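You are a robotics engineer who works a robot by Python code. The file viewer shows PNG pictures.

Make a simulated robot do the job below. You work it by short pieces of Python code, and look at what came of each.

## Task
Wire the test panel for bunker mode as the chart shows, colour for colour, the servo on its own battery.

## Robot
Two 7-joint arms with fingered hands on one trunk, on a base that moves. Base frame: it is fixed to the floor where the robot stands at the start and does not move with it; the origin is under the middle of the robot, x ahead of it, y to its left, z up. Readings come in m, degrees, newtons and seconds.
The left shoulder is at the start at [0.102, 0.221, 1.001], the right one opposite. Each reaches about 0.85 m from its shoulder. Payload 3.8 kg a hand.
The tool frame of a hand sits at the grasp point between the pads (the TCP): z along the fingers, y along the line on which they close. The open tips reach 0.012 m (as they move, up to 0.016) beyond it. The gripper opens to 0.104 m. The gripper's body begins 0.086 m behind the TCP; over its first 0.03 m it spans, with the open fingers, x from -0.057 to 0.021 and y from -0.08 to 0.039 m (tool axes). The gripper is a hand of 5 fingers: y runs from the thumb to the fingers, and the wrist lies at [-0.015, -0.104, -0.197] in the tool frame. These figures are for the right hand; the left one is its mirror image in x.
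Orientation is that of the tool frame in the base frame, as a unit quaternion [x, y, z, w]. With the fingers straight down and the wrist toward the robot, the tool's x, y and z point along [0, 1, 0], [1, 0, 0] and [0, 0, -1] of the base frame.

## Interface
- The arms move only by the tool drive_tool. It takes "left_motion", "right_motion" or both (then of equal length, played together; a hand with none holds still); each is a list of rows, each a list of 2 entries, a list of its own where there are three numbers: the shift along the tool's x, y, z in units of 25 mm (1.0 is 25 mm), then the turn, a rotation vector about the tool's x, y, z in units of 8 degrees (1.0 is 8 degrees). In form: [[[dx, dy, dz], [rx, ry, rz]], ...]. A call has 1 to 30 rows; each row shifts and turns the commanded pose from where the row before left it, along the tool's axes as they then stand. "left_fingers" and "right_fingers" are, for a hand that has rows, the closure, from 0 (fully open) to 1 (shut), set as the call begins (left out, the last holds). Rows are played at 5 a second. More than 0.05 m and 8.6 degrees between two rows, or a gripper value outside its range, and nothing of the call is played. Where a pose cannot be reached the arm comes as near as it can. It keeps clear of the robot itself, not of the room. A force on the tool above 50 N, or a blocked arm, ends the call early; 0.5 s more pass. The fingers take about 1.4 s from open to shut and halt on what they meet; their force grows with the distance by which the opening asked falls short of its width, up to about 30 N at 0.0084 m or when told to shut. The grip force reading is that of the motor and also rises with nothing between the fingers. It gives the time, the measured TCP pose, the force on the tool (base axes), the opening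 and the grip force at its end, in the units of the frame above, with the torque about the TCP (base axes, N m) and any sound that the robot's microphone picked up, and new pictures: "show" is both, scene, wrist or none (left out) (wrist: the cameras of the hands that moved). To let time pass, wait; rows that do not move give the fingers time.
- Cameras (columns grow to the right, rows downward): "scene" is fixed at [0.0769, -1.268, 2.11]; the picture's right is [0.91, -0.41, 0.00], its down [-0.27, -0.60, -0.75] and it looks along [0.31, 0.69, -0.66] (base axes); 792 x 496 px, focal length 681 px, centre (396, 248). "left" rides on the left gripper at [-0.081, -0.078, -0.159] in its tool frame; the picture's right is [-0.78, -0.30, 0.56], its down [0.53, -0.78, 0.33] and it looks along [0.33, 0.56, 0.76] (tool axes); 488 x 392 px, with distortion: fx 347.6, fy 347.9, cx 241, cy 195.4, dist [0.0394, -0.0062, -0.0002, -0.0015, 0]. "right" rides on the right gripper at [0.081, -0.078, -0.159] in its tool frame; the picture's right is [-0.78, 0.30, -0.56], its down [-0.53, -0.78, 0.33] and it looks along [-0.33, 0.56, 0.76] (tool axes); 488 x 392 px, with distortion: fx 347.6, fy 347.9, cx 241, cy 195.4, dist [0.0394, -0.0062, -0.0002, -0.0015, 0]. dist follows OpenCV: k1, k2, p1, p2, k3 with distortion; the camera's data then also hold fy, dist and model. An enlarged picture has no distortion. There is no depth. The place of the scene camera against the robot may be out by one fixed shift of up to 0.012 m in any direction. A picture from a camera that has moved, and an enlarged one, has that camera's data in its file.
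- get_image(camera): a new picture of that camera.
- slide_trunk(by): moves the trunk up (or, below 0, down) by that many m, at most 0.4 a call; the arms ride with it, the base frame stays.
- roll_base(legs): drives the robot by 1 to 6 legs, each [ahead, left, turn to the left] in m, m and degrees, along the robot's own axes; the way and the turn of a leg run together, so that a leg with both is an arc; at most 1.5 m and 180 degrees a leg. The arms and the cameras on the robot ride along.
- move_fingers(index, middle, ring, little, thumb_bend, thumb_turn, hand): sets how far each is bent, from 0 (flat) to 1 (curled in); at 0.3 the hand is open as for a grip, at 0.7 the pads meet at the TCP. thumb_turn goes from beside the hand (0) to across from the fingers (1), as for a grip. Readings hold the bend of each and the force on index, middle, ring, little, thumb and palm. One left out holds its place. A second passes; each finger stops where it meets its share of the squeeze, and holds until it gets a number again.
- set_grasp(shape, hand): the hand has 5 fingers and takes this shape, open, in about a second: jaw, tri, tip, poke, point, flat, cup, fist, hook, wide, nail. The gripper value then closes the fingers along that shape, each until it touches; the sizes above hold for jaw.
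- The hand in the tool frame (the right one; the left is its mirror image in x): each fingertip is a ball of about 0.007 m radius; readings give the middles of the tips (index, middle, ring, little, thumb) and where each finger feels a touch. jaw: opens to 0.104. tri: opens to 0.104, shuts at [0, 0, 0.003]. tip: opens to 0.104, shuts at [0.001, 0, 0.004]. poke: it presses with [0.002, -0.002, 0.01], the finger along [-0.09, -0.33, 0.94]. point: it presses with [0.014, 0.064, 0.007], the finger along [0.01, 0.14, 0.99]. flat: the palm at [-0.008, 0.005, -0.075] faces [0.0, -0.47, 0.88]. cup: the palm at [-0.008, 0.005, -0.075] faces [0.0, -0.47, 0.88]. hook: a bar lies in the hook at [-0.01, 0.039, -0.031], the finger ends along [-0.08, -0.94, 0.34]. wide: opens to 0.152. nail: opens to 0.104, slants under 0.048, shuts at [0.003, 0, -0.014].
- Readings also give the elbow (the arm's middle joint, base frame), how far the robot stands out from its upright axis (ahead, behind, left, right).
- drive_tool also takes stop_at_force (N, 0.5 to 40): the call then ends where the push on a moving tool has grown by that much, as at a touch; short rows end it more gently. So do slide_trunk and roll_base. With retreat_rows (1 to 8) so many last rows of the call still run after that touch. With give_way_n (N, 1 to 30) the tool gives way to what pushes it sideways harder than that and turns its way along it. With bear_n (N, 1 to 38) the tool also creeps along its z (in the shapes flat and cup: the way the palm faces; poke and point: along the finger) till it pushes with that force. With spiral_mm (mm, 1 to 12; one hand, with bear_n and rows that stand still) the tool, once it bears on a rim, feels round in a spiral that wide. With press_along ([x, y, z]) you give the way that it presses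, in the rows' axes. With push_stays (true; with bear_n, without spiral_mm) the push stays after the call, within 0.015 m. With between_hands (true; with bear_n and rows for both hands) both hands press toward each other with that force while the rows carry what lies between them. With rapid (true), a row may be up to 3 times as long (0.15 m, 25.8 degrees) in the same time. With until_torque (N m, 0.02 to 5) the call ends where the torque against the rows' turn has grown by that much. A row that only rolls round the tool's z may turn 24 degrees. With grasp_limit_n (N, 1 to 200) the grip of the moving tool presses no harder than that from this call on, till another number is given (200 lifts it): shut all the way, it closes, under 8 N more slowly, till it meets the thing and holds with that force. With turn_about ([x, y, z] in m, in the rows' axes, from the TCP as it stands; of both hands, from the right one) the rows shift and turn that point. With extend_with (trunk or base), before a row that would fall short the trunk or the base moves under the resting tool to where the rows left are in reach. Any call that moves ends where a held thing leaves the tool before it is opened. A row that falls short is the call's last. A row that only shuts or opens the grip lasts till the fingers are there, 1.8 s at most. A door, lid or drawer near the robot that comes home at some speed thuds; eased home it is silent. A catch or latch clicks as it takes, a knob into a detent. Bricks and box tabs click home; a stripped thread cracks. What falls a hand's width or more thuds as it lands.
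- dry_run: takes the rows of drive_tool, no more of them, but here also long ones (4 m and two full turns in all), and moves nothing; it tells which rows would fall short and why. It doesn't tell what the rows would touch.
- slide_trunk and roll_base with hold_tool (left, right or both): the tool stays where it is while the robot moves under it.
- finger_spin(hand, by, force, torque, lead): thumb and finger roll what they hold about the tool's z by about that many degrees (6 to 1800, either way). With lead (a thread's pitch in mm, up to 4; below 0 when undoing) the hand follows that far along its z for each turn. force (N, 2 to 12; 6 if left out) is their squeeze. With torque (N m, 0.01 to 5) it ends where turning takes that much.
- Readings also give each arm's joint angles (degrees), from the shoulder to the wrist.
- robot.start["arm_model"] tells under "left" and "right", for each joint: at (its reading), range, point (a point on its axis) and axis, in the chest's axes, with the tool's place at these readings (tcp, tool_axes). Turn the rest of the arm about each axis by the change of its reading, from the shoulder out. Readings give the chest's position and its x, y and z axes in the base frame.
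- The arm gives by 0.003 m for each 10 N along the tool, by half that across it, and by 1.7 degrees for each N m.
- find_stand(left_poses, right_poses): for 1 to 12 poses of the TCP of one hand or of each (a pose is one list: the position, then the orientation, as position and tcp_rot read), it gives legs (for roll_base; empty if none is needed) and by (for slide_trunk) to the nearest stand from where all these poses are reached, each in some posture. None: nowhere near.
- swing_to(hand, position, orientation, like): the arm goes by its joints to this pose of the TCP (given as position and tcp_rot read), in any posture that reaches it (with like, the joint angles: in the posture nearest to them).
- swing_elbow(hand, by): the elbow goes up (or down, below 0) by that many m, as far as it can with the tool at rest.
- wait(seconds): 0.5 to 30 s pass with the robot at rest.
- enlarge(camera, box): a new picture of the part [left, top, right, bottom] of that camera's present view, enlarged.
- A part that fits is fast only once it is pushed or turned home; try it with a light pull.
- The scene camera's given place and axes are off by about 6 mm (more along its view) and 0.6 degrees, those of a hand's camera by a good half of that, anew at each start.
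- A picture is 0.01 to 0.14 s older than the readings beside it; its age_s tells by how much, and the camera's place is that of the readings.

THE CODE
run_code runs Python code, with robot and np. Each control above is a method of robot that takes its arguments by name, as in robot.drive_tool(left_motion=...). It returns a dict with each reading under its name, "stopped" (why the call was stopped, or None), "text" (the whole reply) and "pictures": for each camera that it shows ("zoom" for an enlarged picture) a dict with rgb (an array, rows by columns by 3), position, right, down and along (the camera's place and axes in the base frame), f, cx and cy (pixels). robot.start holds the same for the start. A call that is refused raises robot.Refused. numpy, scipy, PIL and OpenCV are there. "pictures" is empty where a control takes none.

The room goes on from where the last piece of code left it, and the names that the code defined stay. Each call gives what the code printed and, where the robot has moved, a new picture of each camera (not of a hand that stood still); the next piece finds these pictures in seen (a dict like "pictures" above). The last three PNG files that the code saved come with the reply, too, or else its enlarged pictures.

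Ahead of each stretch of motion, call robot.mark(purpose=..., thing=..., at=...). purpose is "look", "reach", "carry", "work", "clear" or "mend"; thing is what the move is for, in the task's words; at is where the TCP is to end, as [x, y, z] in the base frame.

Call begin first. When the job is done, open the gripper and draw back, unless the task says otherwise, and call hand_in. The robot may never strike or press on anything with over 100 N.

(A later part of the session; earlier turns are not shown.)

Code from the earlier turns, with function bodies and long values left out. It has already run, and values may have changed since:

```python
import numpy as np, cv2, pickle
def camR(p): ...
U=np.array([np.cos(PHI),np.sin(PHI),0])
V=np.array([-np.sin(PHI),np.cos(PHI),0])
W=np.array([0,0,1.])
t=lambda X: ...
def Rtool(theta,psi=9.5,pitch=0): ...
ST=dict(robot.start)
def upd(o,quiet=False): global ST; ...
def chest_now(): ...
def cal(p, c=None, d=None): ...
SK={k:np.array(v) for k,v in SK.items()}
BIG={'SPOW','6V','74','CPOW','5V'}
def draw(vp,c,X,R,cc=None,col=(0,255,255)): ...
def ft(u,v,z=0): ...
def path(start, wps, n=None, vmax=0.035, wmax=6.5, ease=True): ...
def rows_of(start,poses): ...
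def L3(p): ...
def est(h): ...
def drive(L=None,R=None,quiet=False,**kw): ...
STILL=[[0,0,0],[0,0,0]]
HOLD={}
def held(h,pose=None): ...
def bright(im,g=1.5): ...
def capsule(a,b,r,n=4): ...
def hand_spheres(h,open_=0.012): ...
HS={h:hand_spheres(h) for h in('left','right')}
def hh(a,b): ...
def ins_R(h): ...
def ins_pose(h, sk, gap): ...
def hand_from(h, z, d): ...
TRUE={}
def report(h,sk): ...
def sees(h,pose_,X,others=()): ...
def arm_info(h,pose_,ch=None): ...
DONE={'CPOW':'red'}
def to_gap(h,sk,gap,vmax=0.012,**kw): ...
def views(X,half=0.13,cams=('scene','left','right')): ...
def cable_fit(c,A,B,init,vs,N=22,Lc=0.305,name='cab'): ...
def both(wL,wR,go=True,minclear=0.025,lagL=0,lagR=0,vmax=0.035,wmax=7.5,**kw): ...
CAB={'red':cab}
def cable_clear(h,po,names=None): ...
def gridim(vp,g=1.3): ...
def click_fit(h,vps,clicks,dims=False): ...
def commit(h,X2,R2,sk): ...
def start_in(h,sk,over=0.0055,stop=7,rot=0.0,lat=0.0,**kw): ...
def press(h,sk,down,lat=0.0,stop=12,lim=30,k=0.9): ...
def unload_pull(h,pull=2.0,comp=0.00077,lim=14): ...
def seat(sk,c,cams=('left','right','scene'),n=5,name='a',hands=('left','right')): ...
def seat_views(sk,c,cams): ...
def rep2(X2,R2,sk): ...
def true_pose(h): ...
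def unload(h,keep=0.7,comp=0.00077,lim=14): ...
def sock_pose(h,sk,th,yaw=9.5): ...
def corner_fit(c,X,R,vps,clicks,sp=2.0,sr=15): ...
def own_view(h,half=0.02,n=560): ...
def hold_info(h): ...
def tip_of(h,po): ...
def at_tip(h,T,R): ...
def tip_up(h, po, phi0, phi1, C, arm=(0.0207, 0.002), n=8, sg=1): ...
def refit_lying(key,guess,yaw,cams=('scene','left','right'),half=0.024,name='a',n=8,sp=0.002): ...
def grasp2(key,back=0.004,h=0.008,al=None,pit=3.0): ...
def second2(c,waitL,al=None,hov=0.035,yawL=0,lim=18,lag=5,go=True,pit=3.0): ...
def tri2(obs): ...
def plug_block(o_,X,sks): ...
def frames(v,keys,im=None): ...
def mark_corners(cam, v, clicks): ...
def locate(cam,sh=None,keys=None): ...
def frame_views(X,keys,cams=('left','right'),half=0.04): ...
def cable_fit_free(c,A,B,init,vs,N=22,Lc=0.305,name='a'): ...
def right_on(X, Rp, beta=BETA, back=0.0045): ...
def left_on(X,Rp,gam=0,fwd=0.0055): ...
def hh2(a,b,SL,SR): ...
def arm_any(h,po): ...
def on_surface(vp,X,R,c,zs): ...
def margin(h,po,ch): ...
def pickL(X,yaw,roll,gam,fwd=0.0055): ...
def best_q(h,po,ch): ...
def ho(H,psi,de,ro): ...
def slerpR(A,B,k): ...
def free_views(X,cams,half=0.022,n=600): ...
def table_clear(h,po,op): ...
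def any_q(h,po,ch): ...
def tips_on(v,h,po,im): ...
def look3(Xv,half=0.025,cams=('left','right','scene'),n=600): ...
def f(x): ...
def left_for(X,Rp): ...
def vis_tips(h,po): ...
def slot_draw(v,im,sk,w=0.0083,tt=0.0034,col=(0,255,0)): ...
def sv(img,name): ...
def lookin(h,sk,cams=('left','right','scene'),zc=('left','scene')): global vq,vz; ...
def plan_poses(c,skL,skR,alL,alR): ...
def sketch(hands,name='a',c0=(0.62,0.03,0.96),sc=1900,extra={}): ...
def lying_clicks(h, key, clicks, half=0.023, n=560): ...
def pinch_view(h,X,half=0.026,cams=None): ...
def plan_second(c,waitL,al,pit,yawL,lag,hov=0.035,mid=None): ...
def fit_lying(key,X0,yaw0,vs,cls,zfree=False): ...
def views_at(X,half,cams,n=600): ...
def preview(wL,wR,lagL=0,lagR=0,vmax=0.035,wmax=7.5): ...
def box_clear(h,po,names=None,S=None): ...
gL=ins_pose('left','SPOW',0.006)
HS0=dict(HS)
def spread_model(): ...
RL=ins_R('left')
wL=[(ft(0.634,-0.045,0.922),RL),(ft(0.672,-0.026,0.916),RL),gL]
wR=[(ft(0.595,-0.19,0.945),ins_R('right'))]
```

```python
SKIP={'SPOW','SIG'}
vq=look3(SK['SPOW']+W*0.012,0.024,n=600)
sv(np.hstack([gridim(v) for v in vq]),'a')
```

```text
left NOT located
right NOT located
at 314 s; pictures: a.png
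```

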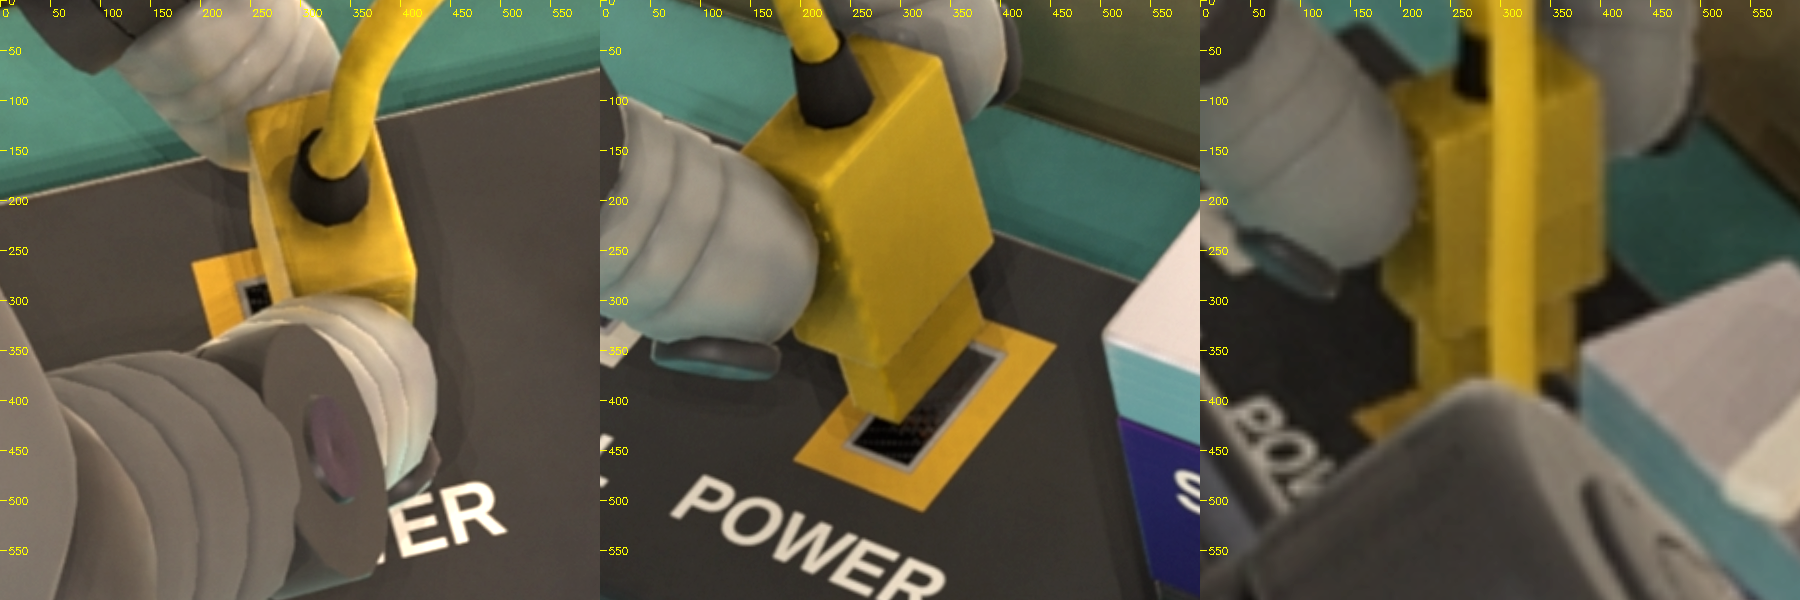

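```python
def reloc(v,clicks):
    cam=v['cam']; mark_corners(cam,v,clicks); d=locate(cam)[0]; a=cal(v['z'],cam,v['d']); b=cal(v['z'],cam,d); Rr=camR(b).T@camR(a)
    v['position']=np.array(b['position'])+Rr@(np.array(v['position'])-np.array(a['position']))
    for k in('right','down','along'): v[k]=Rr@np.array(v[k])
    v['d']=d; return v
def fl(cl): return [{k:np.array(v,float) for k,v in d_.items()} for d_ in cl]
def frame_draw(v,im,sk,col=(0,255,0)):
    a,b=((0.0099,0.00675) if sk in BIG else (0.008,0.00515)); return slot_draw(v,im,sk,2*a,2*b,col)
def show_fit(vs,c,X,R,sk,name='a'): sv(np.hstack([frame_draw(v,bright(draw(v,c,X,R),1.2),sk) for v in vs]),name)
reloc(vq[0],{('SPOW',1,1):(192,262)}); reloc(vq[1],{('SPOW',1,-1):(457,345),('SPOW',-1,-1):(323,511),('SPOW',-1,1):(193,460)})
TRUE['left']=hand_from('left',vq[0]['z'],vq[0]['d']); report('left','SPOW')
cl=fl([{'T++':(246,113),'T--':(416,268)},{'T+-':(341,55),'T--':(224,187),'B+-':(393,242),'B--':(278,368),'B-+':(196,340),'N--':(295,423),'N-+':(251,408),'N+-':(384,325)},{'T--':(232,143),'T+-':(397,78),'B+-':(407,272),'B--':(240,340),'N+-':(378,360)}])
X2,R2,D=click_fit('left',vq,cl); commit('left',X2,R2,'SPOW'); hold_info('left'); show_fit(vq,'yellow',X2,R2,'SPOW')
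```

```text
left located on ['c'] shift [-0.3  0.6 -0.2] turn [ 0.01  0.01 -0.  ] res [0.1]
right located on ['c', 'c', 'c'] shift [ 0.1 -0.2  0.2] turn [ 0.01  0.01 -0.01] res [0.9 1.5 1.8]
tip-socket (u,v,z) mm [-1.36 -0.21  7.07] axis lean (u,v) deg [ 0.2 -0.4] yaw 0.1 hand vs reading [-0.4  0.4 -0.1]
click rms mm 0.21 
tip-socket (u,v,z) mm [-1.65 -1.89  7.06] axis lean (u,v) deg [-0.6 -3.7] yaw -1.0 hand vs reading [-0.4  0.4 -0.1]
left axis from tool z 33.6 deg, toward y -0.8; width skew x -2.4 z 2.5; pinch in plug (mm) [-5.6 -1.6  4. ]
at 314 s; pictures: a.png
```

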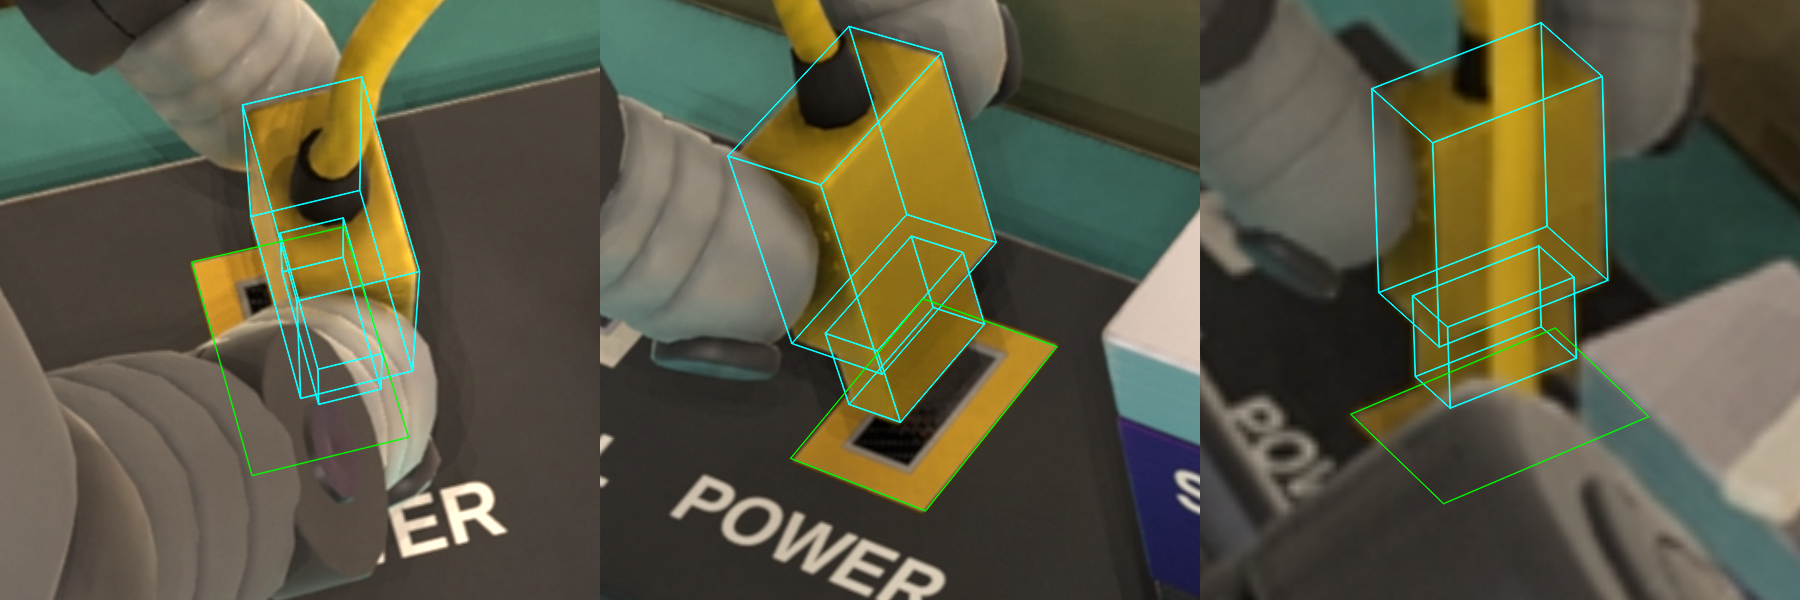

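```python
robot.mark(purpose='carry',thing='yellow lead, near plug to servo POWER',at=L3(ins_pose('left','SPOW',0.0012)[0]))
o=to_gap('left','SPOW',0.0012,vmax=0.004,quiet=True); print(o['stopped'],o['left_ft_force'],o['left_finger forces'])
vq=look3(SK['SPOW']+W*0.010,0.021,n=600)
TRUE['left']=hand_from('left',vq[0]['z'],vq[0]['d']); report('left','SPOW'); c,X,R=held('left',TRUE['left'])
sv(np.vstack([np.hstack([gridim(v) for v in vq]),np.hstack([frame_draw(v,bright(draw(v,c,X,R),1.2),'SPOW') for v in vq])]),'a')
```

```text
None [-1.0, -0.8, 0.1] [6.1, 0.0, 0.0, 0.1, 6.3, 0.0]
left NOT located
right NOT located
tip-socket (u,v,z) mm [ 1.46 -0.15  0.23] axis lean (u,v) deg [ 0.2 -0.1] yaw -0.3 hand vs reading [ 0.2 -0.3 -0.1]
at 315 s; pictures: scene, left, a.png
```

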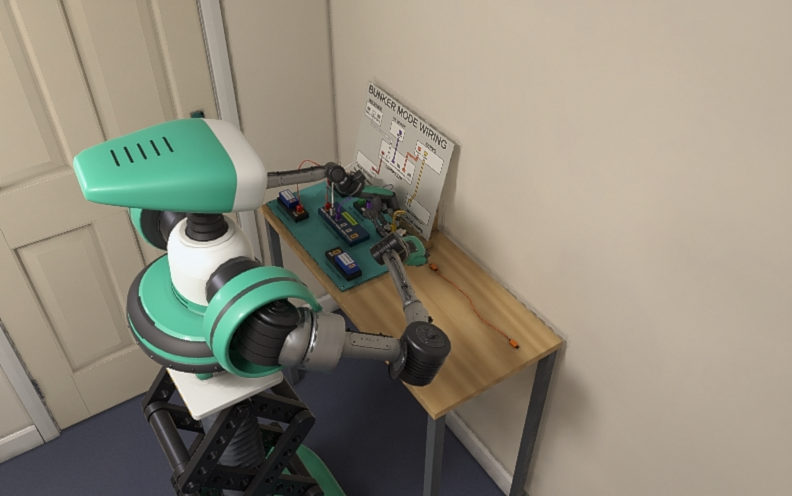

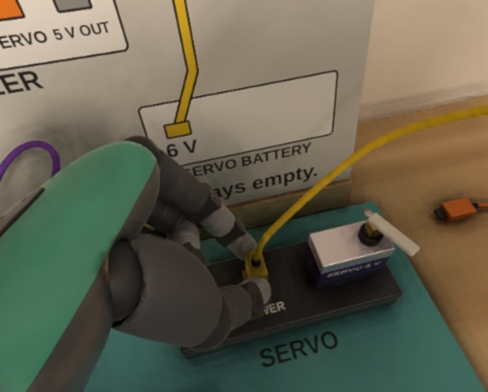

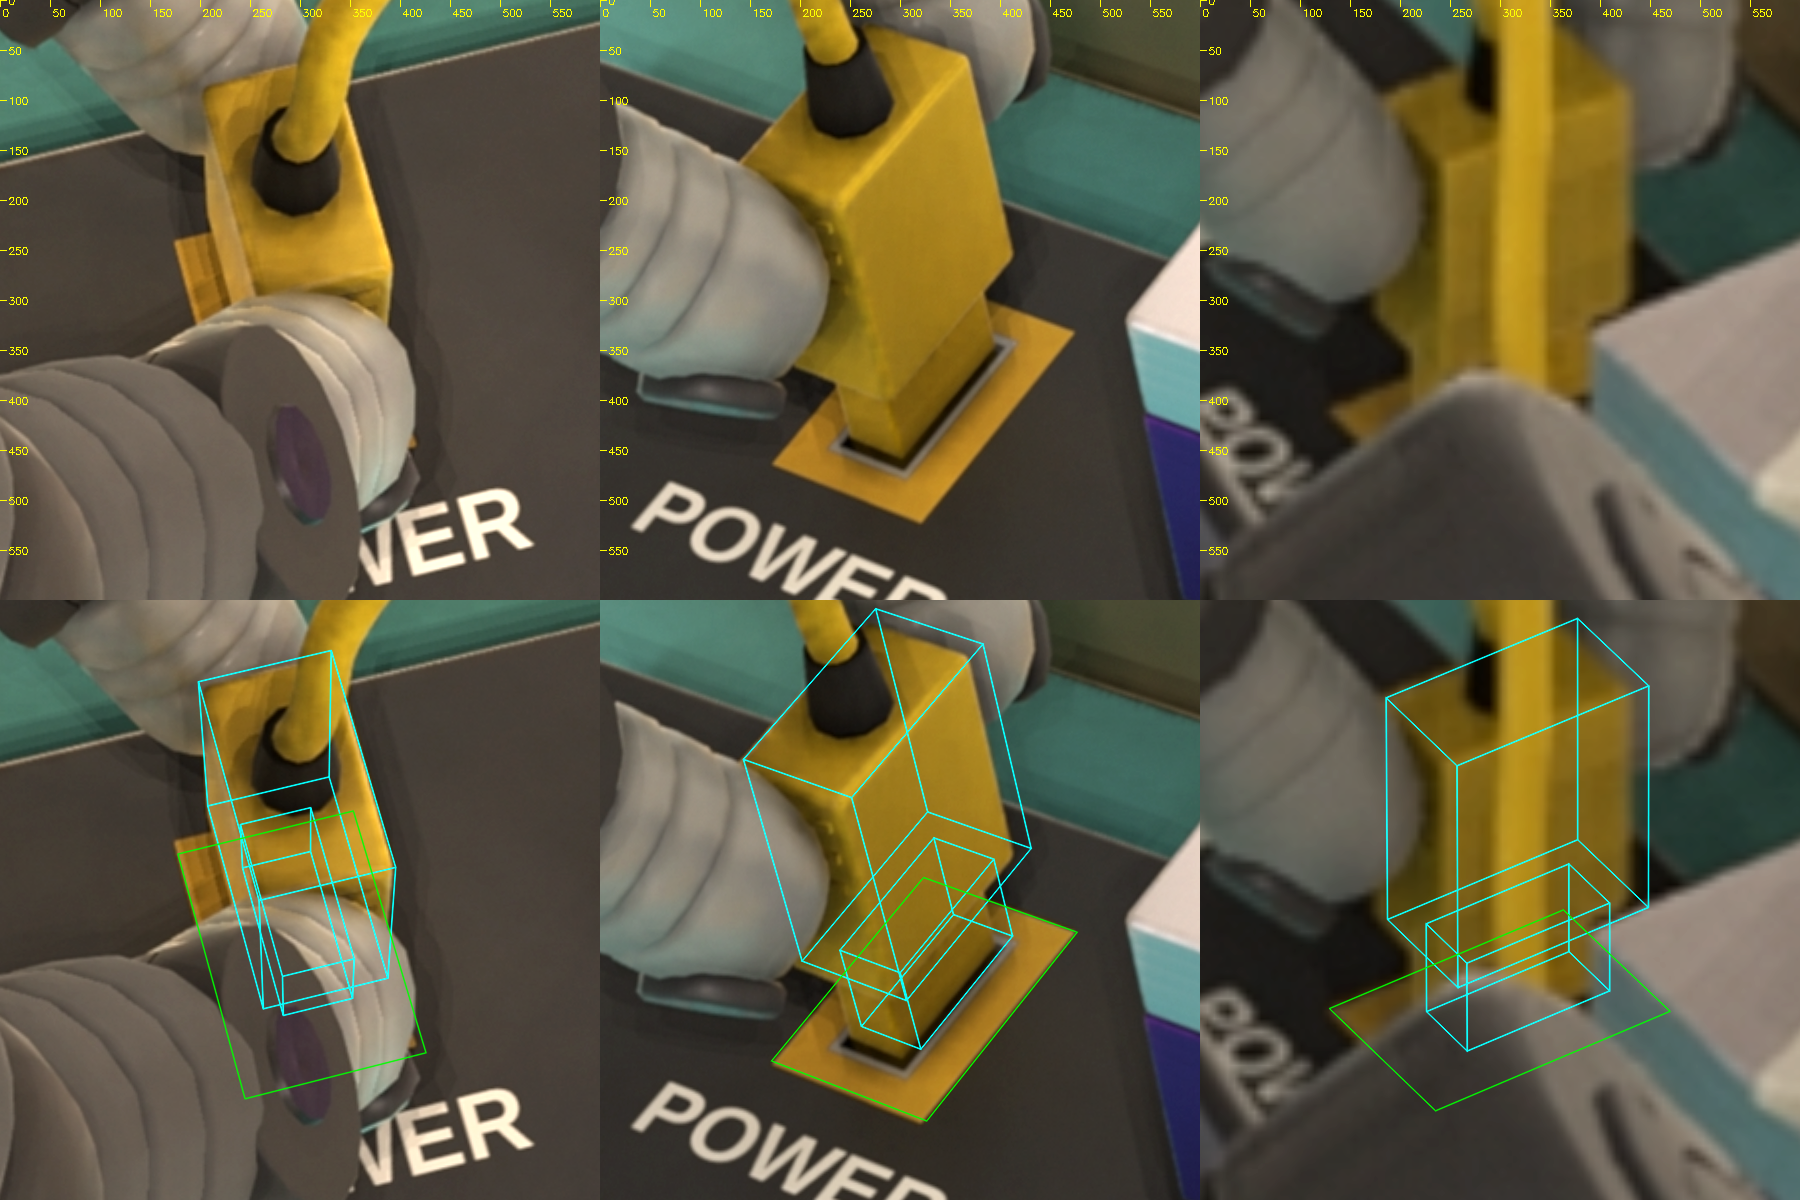

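```python
reloc(vq[0],{('SPOW',1,1):(174,241)}); reloc(vq[1],{('SPOW',1,-1):(475,333),('SPOW',-1,-1):(321,523),('SPOW',-1,1):(171,464)})
TRUE['left']=hand_from('left',vq[0]['z'],vq[0]['d']); report('left','SPOW')
cl=fl([{'T++':(202,92),'T--':(392,265)},{'T+-':(366,55),'T--':(238,200),'B+-':(413,255),'B--':(292,401),'N--':(302,459),'N-+':(250,441),'N+-':(394,346)},{'T--':(243,163),'T+-':(430,88),'B+-':(433,300)}])
X2,R2,D=click_fit('left',vq,cl); commit('left',X2,R2,'SPOW')
e=t(tip_of('left',TRUE['left'])-SK['SPOW'])
if np.abs(e[:2]).max()<0.0009:
    robot.mark(purpose='work',thing='yellow lead, near plug into servo POWER',at=L3(TRUE['left'][0]-W*0.008))
    o=start_in('left','SPOW',over=0.008,stop=6,lat=-0.08)
    vq=look3(SK['SPOW']+W*0.010,0.021,n=600)
    TRUE['left']=hand_from('left',vq[0]['z'],vq[0]['d']); report('left','SPOW'); c,X,R=held('left',TRUE['left'])
    sv(np.vstack([np.hstack([gridim(v) for v in vq]),np.hstack([frame_draw(v,bright(draw(v,c,X,R),1.2),'SPOW') for v in vq])]),'a')
```

```text
left located on ['c'] shift [-0.8 -0.  -0.4] turn [ 0.03 -0.01  0.  ] res [0.1]
right located on ['c', 'c', 'c'] shift [ 0.1 -0.2  0.1] turn [-0.    0.   -0.01] res [0.6 1.5 1.2]
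tip-socket (u,v,z) mm [ 0.54 -0.2  -0.17] axis lean (u,v) deg [ 0.2 -0.1] yaw -0.3 hand vs reading [-0.7 -0.4 -0.5]
click rms mm 0.22 
tip-socket (u,v,z) mm [-0.01 -0.16  0.86] axis lean (u,v) deg [-0.2 -0.2] yaw 0.4 hand vs reading [-0.7 -0.4 -0.5]
t 317.9 stopped stopped in row 11 (left hand): the force on the tool changed by as much as was asked; the commanded pose now lies on the row's line, as far along as the tool got
  left p [0.6849, 0.0942, 0.9018] F [0.0, -0.4, 0.6] T [-0.03, 0.0, 0.01] w 0.0082 gf 11.7 ff [12.5, 0.0, 0.0, 0.1, 12.5, 0.0]
     q [39.1, 48.2, -40.5, 75.8, 79.8, -41.1, 17.0] elbow(t) [0.25 0.15 1.1 ] tips [-0.0004, 0.0108, 0.004] [0.0017, -0.0144, 0.0029]
  extra {'left_touch': [[-0.0011, 0.0064, 0.0042], None, None, None, [0.0004, -0.008, 0.0029]], 'right_touch': [[0.0008, 0.008, 0.005], None, None, None, [-0.0008, -0.008, 0.0023]], "left joints allow a turn about the tool's z of": [60.0, -110.0], 'stopped in row 11 (left hand)': "the force on the tool changed by as much as was asked; the commanded pose now lies on the row's line, as far along as the tool got"}
left NOT located
right NOT located
tip-socket (u,v,z) mm [-0.46 -0.95 -3.17] axis lean (u,v) deg [-0.7 -0. ] yaw 0.3 hand vs reading [-0.5 -0.2 -0.7]
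at 318 s; pictures: scene, left, a.png
```

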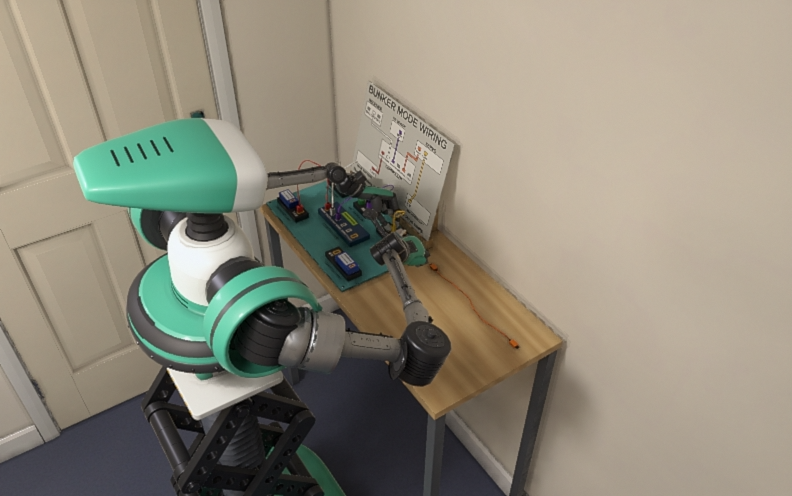

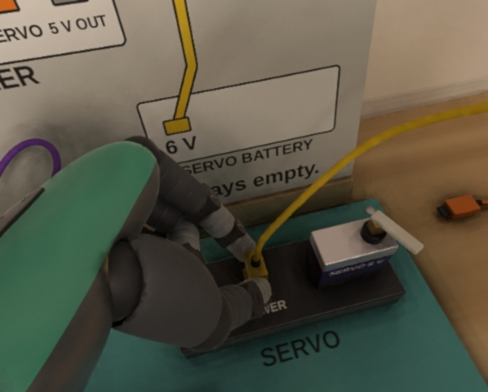

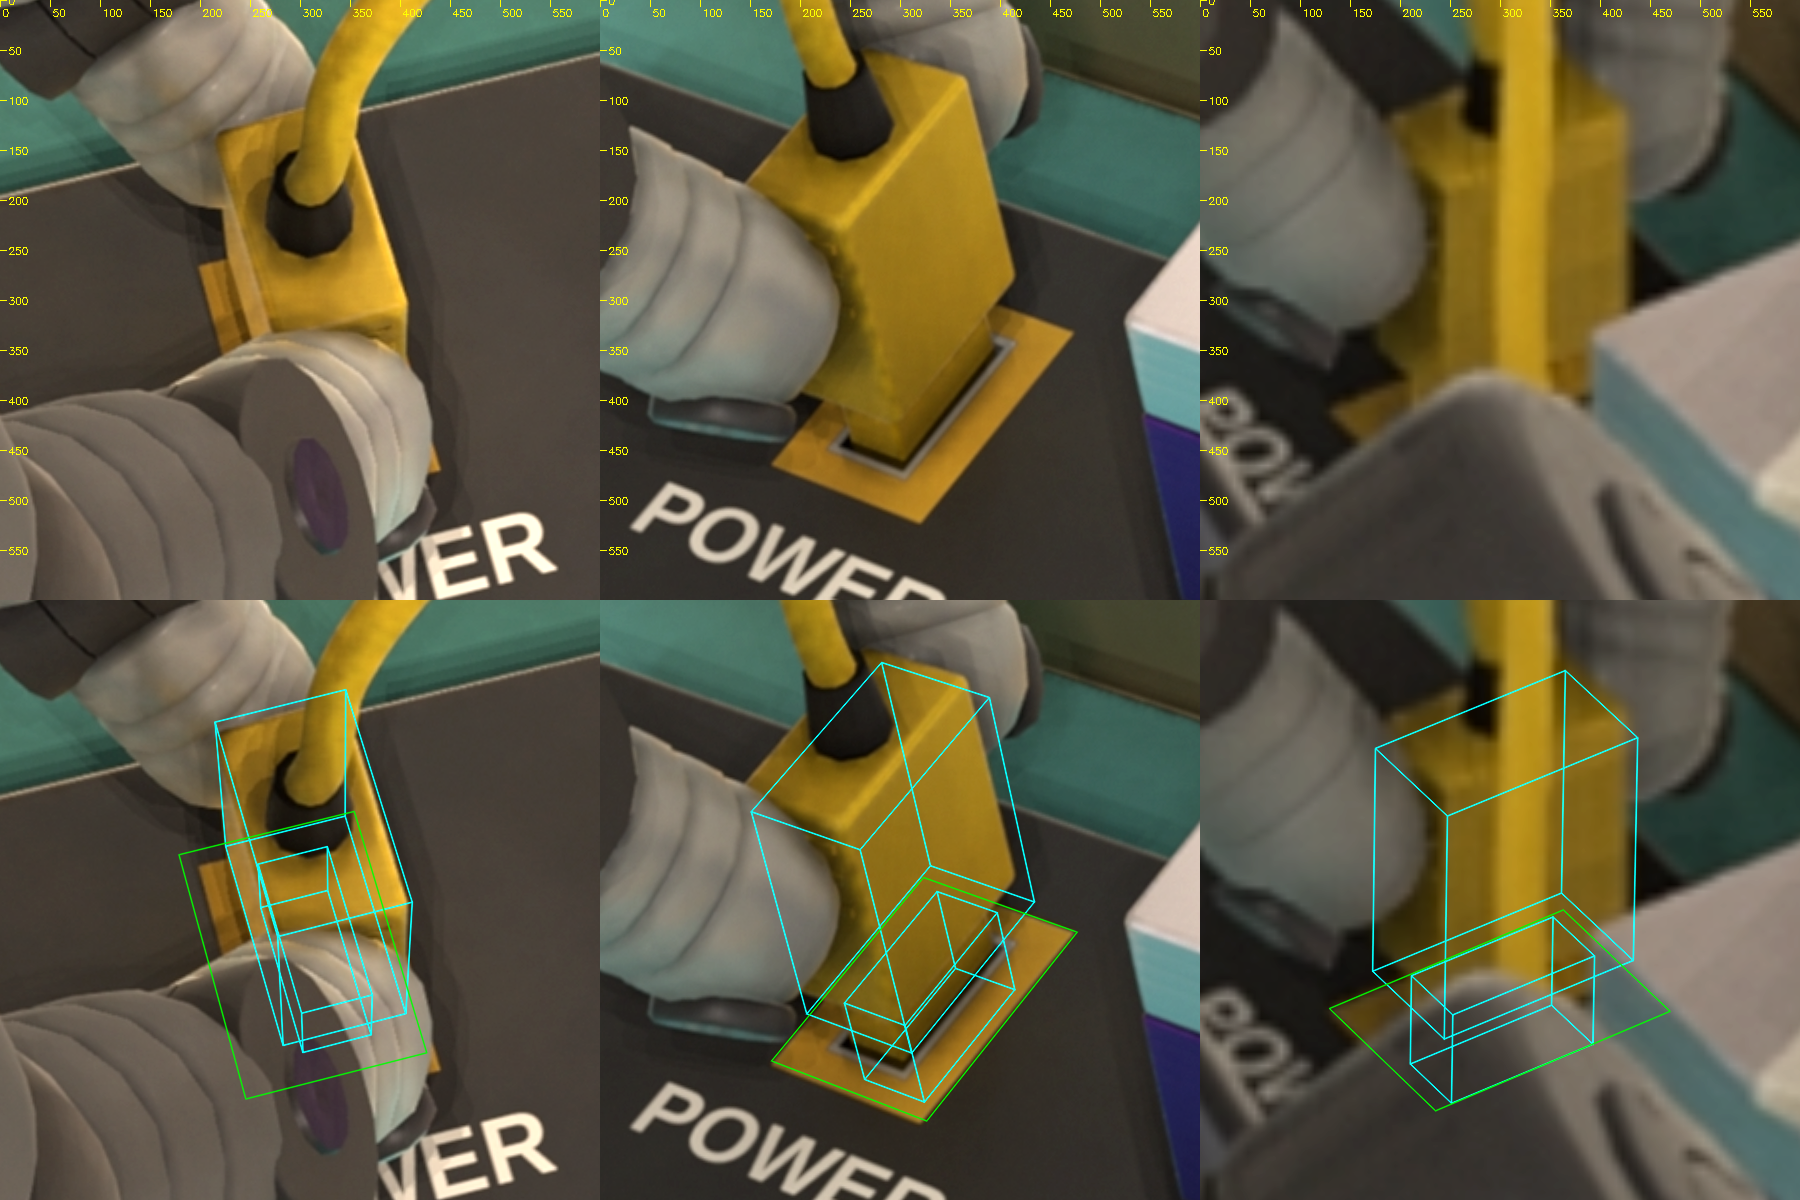

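```python
reloc(vq[0],{('SPOW',1,1):(198,266),('SPOW',-1,-1):(441,470)}); reloc(vq[1],{('SPOW',1,-1):(474,333),('SPOW',-1,-1):(321,523),('SPOW',-1,1):(171,464)})
TRUE['left']=hand_from('left',vq[0]['z'],vq[0]['d'])
cl=fl([{'T++':(216,135),'T--':(408,300)},{'T+-':(365,77),'T--':(238,224),'B+-':(416,277),'B--':(295,425)},{'T--':(243,192),'T+-':(427,110)}])
X2,R2,D=click_fit('left',vq,cl); commit('left',X2,R2,'SPOW'); hold_info('left')
robot.mark(purpose='work',thing='yellow lead, near plug into servo POWER',at=L3(TRUE['left'][0]-W*0.012))
o=press('left','SPOW',0.022,lat=-0.09,stop=19,lim=24,k=0.8)
vq=look3(SK['SPOW']+W*0.010,0.021,n=600)
sv(np.hstack([gridim(v) for v in vq]),'a')
```

```text
left located on ['c', 'c'] shift [1.1 0.8 0.4] turn [-0.02  0.05  0.03] res [1.8 1.8]
right located on ['c', 'c', 'c'] shift [ 0.1 -0.2  0.2] turn [ 0.    0.   -0.01] res [0.6 1.3 1.4]
click rms mm 0.20 
tip-socket (u,v,z) mm [ 0.06  0.02 -1.63] axis lean (u,v) deg [-0.3 -0.7] yaw 0.9 hand vs reading [ 0.7  0.7 -0.3]
left axis from tool z 32.8 deg, toward y -0.8; width skew x -1.4 z 1.9; pinch in plug (mm) [-3.5 -2.9  3.5]
t 322.1 stopped None
  left p [0.6849, 0.0944, 0.8915] F [-4.2, 2.4, 18.0] T [-0.04, 0.1, 0.0] w 0.0067 gf 23.2 ff [25.4, 0.1, 0.1, 0.1, 29.4, 0.0]
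     q [38.5, 46.8, -40.2, 73.8, 80.4, -39.8, 14.8] elbow(t) [0.26 0.14 1.09] tips [-0.0008, 0.0101, 0.0047] [0.0, -0.0142, 0.0028]
  extra {'left_touch': [[-0.0014, 0.0062, 0.0044], None, None, None, [-0.0001, -0.0103, 0.0032]], 'right_touch': [[0.001, 0.0082, 0.0049], None, None, None, [0.0, -0.0076, 0.0031]], "left joints allow a turn about the tool's z of": [50.0, -110.0], 'heard': 'snap'}
left NOT located
right NOT located
at 322 s; pictures: scene, left, a.png
```

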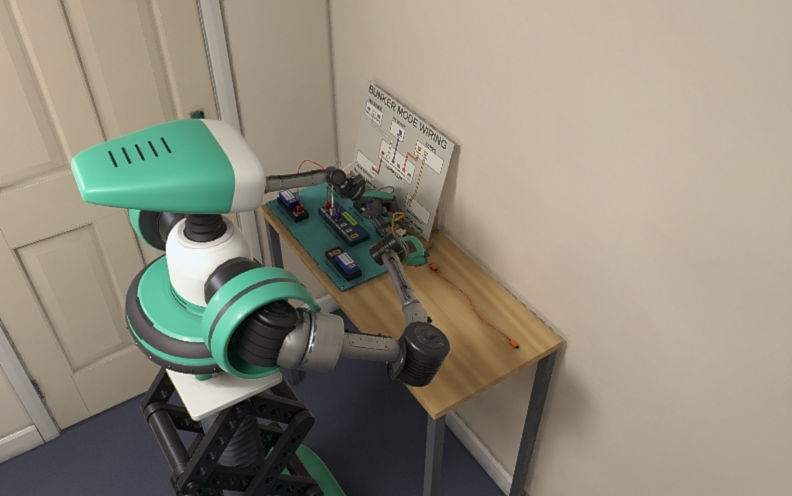

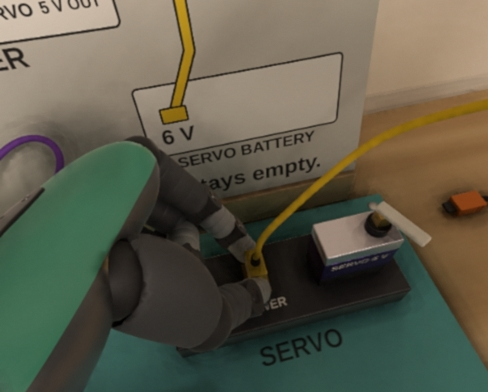

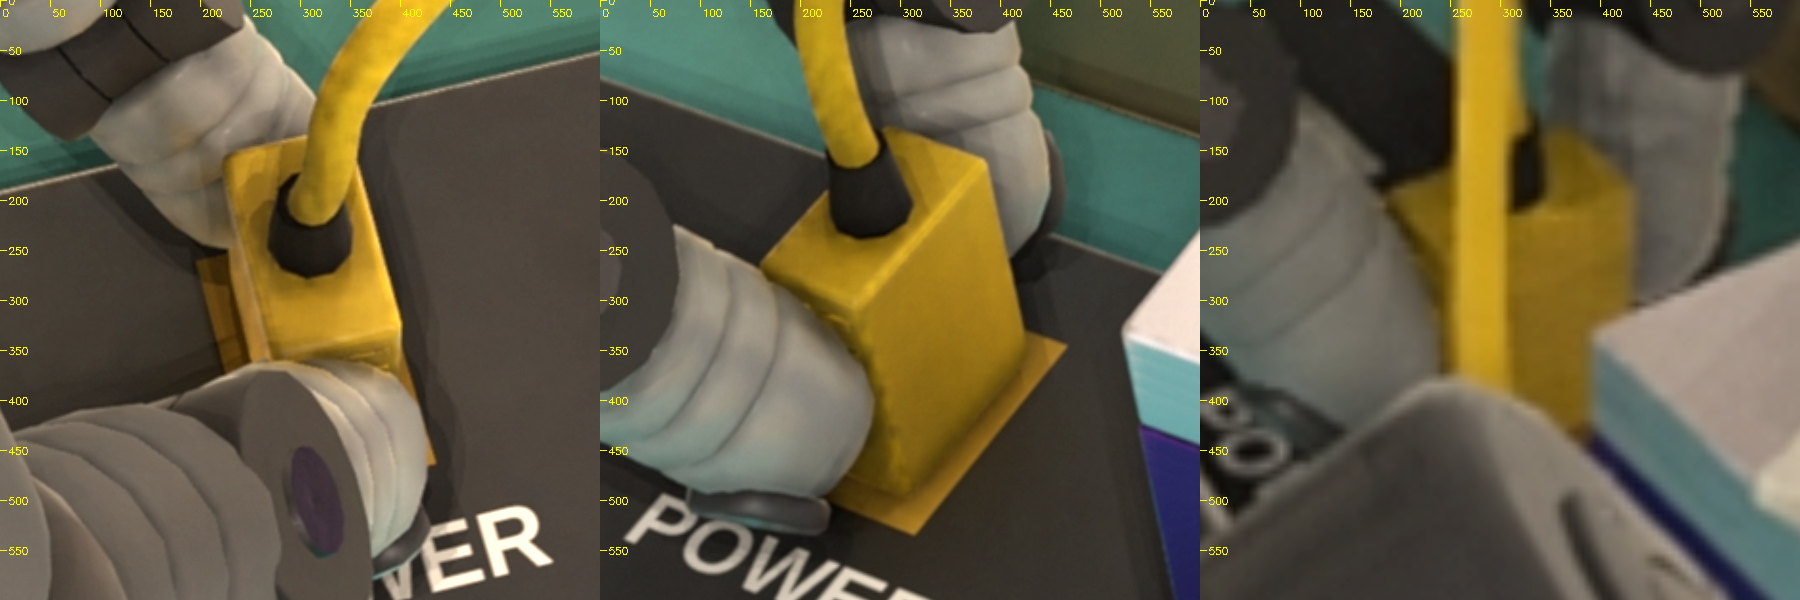

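```python
o=unload('left',quiet=True) if False else unload('left')
gR=ins_pose('right','6V',0.002); print(t(gR[0]).round(4),'box',box_clear('right',(gR[0]-W*0.016,gR[1]),['batt','ctrl']),arm_info('right',gR))
res=[]; ch=chest_now()
for u in (0.50,0.53,0.56):
  for v in (0.05,0.08,0.11):
    for z in (0.95,0.98,1.01,1.04):
      for th in (10,25,40):
        for ps_ in (9.5,-10):
          po=(ft(u,v,z),Rtool(th,ps_)); s,oc=sees('left',po,SK['6V']+W*0.006,[('right',gR)])
          if s<0.004: continue
          cc=cable_clear('left',po); h_=hh(po,gR)
          if cc<0.015 or h_<0.035: continue
          m=arm_info('left',po,ch)[0]
          if m>8: res.append((round(s,3),u,v,z,th,ps_,round(cc,3),round(h_,3),round(m),t(oc-SK['6V']).round(2)))
for r in sorted(res,key=lambda r:-r[0])[:25]: print(r)
```

```text
t 323.4 stopped None
  left p [0.6852, 0.0942, 0.8935] F [-0.5, 3.1, 1.3] T [0.0, 0.03, 0.05] w 0.0061 gf 14.0 ff [14.9, 0.0, 0.0, 0.1, 14.2, 0.0]
     q [38.5, 47.5, -40.3, 75.2, 79.4, -40.4, 16.4] elbow(t) [0.25 0.14 1.09] tips [-0.002, 0.0106, 0.0046] [0.0008, -0.0143, 0.0032]
  extra {'left_touch': [[-0.0018, 0.0071, 0.0052], None, None, None, [-0.0003, -0.0093, 0.0036]], 'right_touch': [[0.0006, 0.0082, 0.0052], None, None, None, [0.0, -0.0082, 0.0023]], "left joints allow a turn about the tool's z of": [50.0, -110.0]}
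[ 0.5133 -0.0145  0.9021] box 0.0024936960519252246 (np.float64(18.53635631569921), np.float64(-0.37154196683622065))
(np.float64(0.021), 0.56, 0.11, 1.01, 40, -10, np.float64(0.019), np.float64(0.134), 38, array([-0.01,  0.18,  0.31]))
(np.float64(0.02), 0.53, 0.08, 0.98, 40, -10, np.float64(0.027), np.float64(0.093), 28, array([-0.04,  0.15,  0.28]))
(np.float64(0.02), 0.53, 0.11, 1.01, 40, -10, np.float64(0.017), np.float64(0.131), 24, array([-0.04,  0.18,  0.31]))
(np.float64(0.02), 0.56, 0.08, 1.01, 40, -10, np.float64(0.034), np.float64(0.106), 37, array([-0.01,  0.15,  0.31]))
(np.float64(0.02), 0.56, 0.11, 1.04, 40, -10, np.float64(0.037), np.float64(0.143), 38, array([-0.01,  0.18,  0.34]))
(np.float64(0.019), 0.53, 0.05, 0.95, 40, -10, np.float64(0.027), np.float64(0.055), 31, array([-0.04,  0.12,  0.25]))
(np.float64(0.019), 0.53, 0.08, 1.01, 40, -10, np.float64(0.039), np.float64(0.101), 28, array([-0.04,  0.15,  0.31]))
(np.float64(0.019), 0.56, 0.05, 0.98, 40, -10, np.float64(0.018), np.float64(0.069), 41, array([-0.01,  0.12,  0.28]))
(np.float64(0.019), 0.56, 0.08, 1.04, 40, -10, np.float64(0.056), np.float64(0.116), 37, array([-0.01,  0.15,  0.34]))
(np.float64(0.018), 0.53, 0.05, 0.98, 40, -10, np.float64(0.043), np.float64(0.065), 32, array([-0.04,  0.12,  0.28]))
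(np.float64(0.018), 0.56, 0.05, 1.01, 40, -10, np.float64(0.043), np.float64(0.079), 36, array([-0.01,  0.12,  0.31]))
(np.float64(0.018), 0.56, 0.11, 1.01, 25, -10, np.float64(0.032), np.float64(0.135), 46, array([-0.03,  0.14,  0.31]))
(np.float64(0.018), 0.56, 0.11, 1.04, 25, -10, np.float64(0.049), np.float64(0.143), 45, array([-0.03,  0.14,  0.34]))
(np.float64(0.017), 0.56, 0.05, 1.04, 40, -10, np.float64(0.07), np.float64(0.09), 36, array([-0.01,  0.12,  0.34]))
(np.float64(0.017), 0.56, 0.08, 0.98, 25, -10, np.float64(0.028), np.float64(0.097), 51, array([-0.03,  0.11,  0.28]))
(np.float64(0.016), 0.56, 0.08, 1.01, 25, -10, np.float64(0.046), np.float64(0.107), 50, array([-0.03,  0.11,  0.31]))
(np.float64(0.016), 0.56, 0.08, 1.04, 25, -10, np.float64(0.069), np.float64(0.116), 49, array([-0.03,  0.11,  0.34]))
(np.float64(0.015), 0.56, 0.05, 0.98, 25, -10, np.float64(0.026), np.float64(0.07), 47, array([-0.03,  0.08,  0.28]))
(np.float64(0.014), 0.53, 0.05, 0.95, 25, -10, np.float64(0.036), np.float64(0.055), 43, array([-0.06,  0.08,  0.25]))
(np.float64(0.014), 0.56, 0.05, 1.01, 25, -10, np.float64(0.052), np.float64(0.08), 46, array([-0.03,  0.08,  0.31]))
(np.float64(0.014), 0.56, 0.05, 1.04, 25, -10, np.float64(0.078), np.float64(0.091), 45, array([-0.03,  0.08,  0.34]))
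(np.float64(0.013), 0.56, 0.05, 0.95, 25, 9.5, np.float64(0.017), np.float64(0.046), 37, array([-0.03,  0.05,  0.25]))
(np.float64(0.013), 0.56, 0.08, 0.98, 10, -10, np.float64(0.035), np.float64(0.063), 41, array([-0.04,  0.07,  0.27]))
(np.float64(0.01), 0.56, 0.05, 0.98, 10, -10, np.float64(0.035), np.float64(0.044), 37, array([-0.04,  0.04,  0.27]))
(np.float64(0.01), 0.56, 0.05, 1.01, 10, -10, np.float64(0.058), np.float64(0.067), 36, array([-0.04,  0.04,  0.3 ]))
at 323 s; pictures: scene
```

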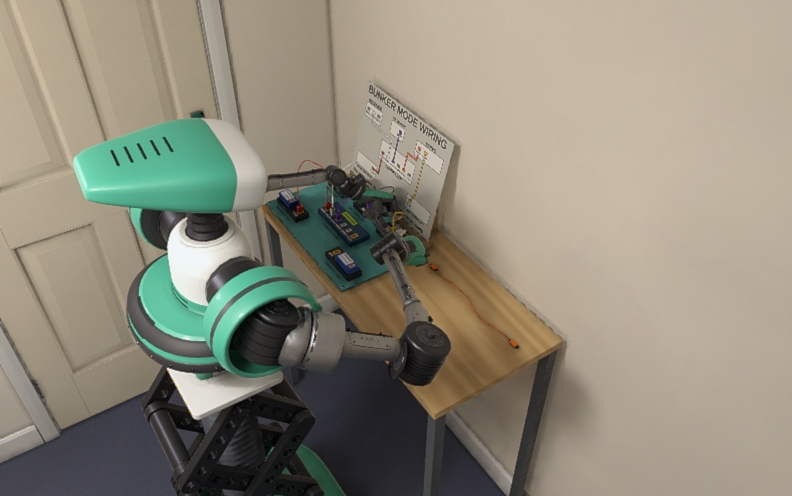

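```python
sL=est('left'); up=(sL[0]+W*0.115+V*0.012-U*0.004,sL[1])
robot.mark(purpose='clear',thing='yellow lead, near plug',at=L3(up[0]))
o=drive(L=[STILL]*3,left_fingers=0.70,quiet=True); print(o['left_ft_force'],o['left_gripper_width'],o.get('heard'))
HOLD.pop('left',None); DONE['SPOW']='yellow'; SKIP=set()
ps=path(sL,[(sL[0]+W*0.03+V*0.008,sL[1]),up],vmax=0.02)
o=drive(L=rows_of(sL,ps),stop_at_force=3)
seat('SPOW','yellow')
```

```text
[0.6, -0.4, 0.2] 0.0292 None
t 330.7 stopped None
  left p [0.6774, 0.1039, 1.0087] F [0.3, -0.2, 0.1] T [0.0, 0.0, 0.01] w 0.0292 gf 0.0 ff [0.0, 0.0, 0.1, 0.0, 0.0, 0.0]
     q [44.3, 54.9, -36.2, 85.7, 79.5, -51.9, 25.8] elbow(t) [0.25 0.17 1.13] tips [-0.0004, 0.0235, 0.0046] [0.0004, -0.0239, 0.0031]
  extra {'right_touch': [[0.0016, 0.009, 0.0054], None, None, None, [-0.0005, -0.0081, 0.0032]], "left joints allow a turn about the tool's z of": [70.0, -120.0]}
left NOT located
right located on ['SIG'] shift [-0.2 -0.4 -0.5] turn [ 0.03 -0.02  0.01] res [0.1]
scores [203, 201, 196, 196, 168]
SPOW yellow body bottom over socket (u,v,z) mm [ 1.19  0.54 -0.  ] lean [2.9 4.2] yaw -4.6
at 331 s; pictures: scene, left, a.png
```

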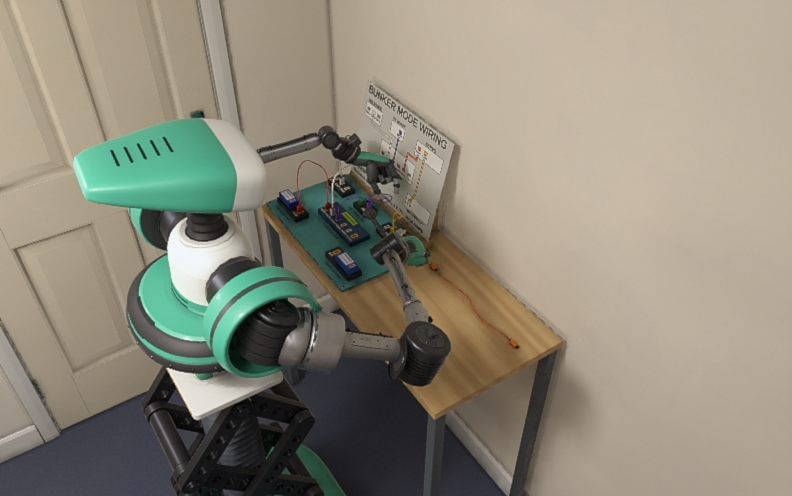

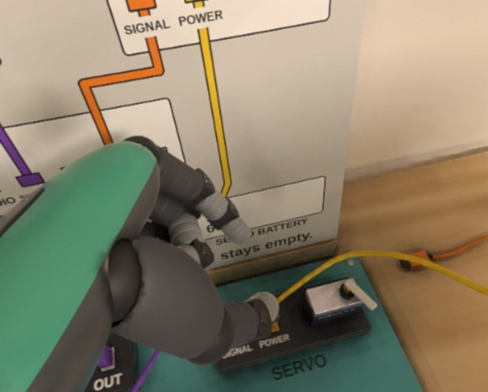

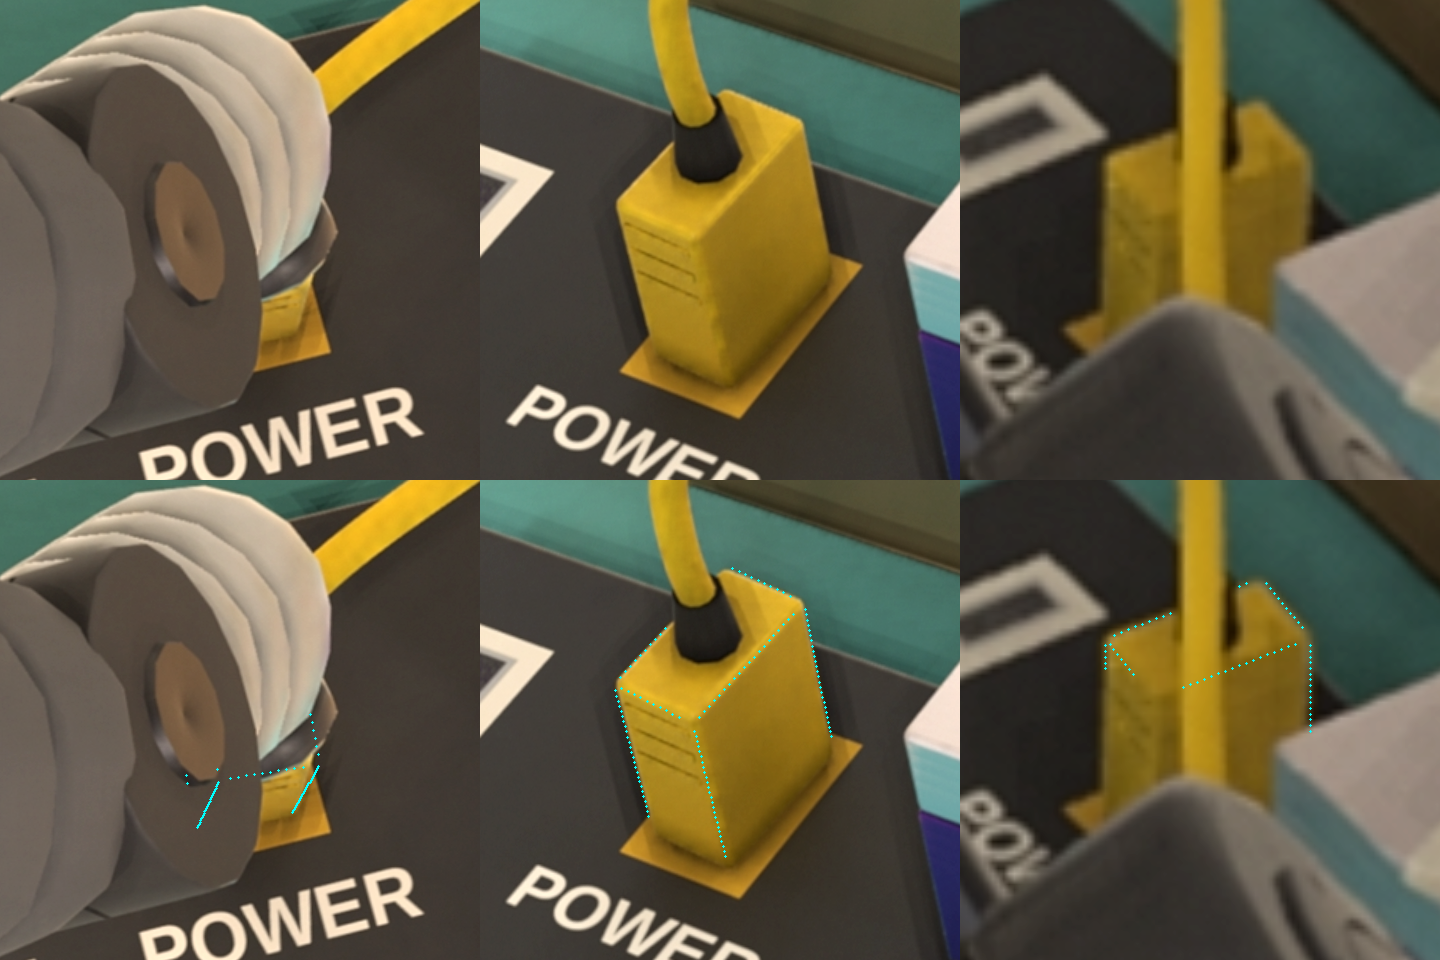

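```python
vs=views(ft(0.66,0.03,0.97),0.12)
CAB['purple']=cable_fit('purple',SK['SENSOR']+W*0.026,SK['OUT']+W*0.026,list(CAB['purple'][3:-3:3]),vs,name='a'); print(np.array([t(x) for x in CAB['purple'][::2]]).round(3))
print(cable_clear('left',est('left'),['purple']))
sv(bright(vs[0]['rgb'].astype(np.uint8),1.25),'b')
```

```text
[[0.587 0.114 0.903]
 [0.584 0.103 0.928]
 [0.578 0.086 0.949]
 [0.574 0.068 0.969]
 [0.581 0.05  0.988]
 [0.605 0.039 0.995]
 [0.63  0.043 0.985]
 [0.648 0.056 0.968]
 [0.661 0.073 0.951]
 [0.675 0.09  0.935]
 [0.687 0.105 0.915]]
0.05216420838102639
at 331 s; pictures: a.png, b.png
```

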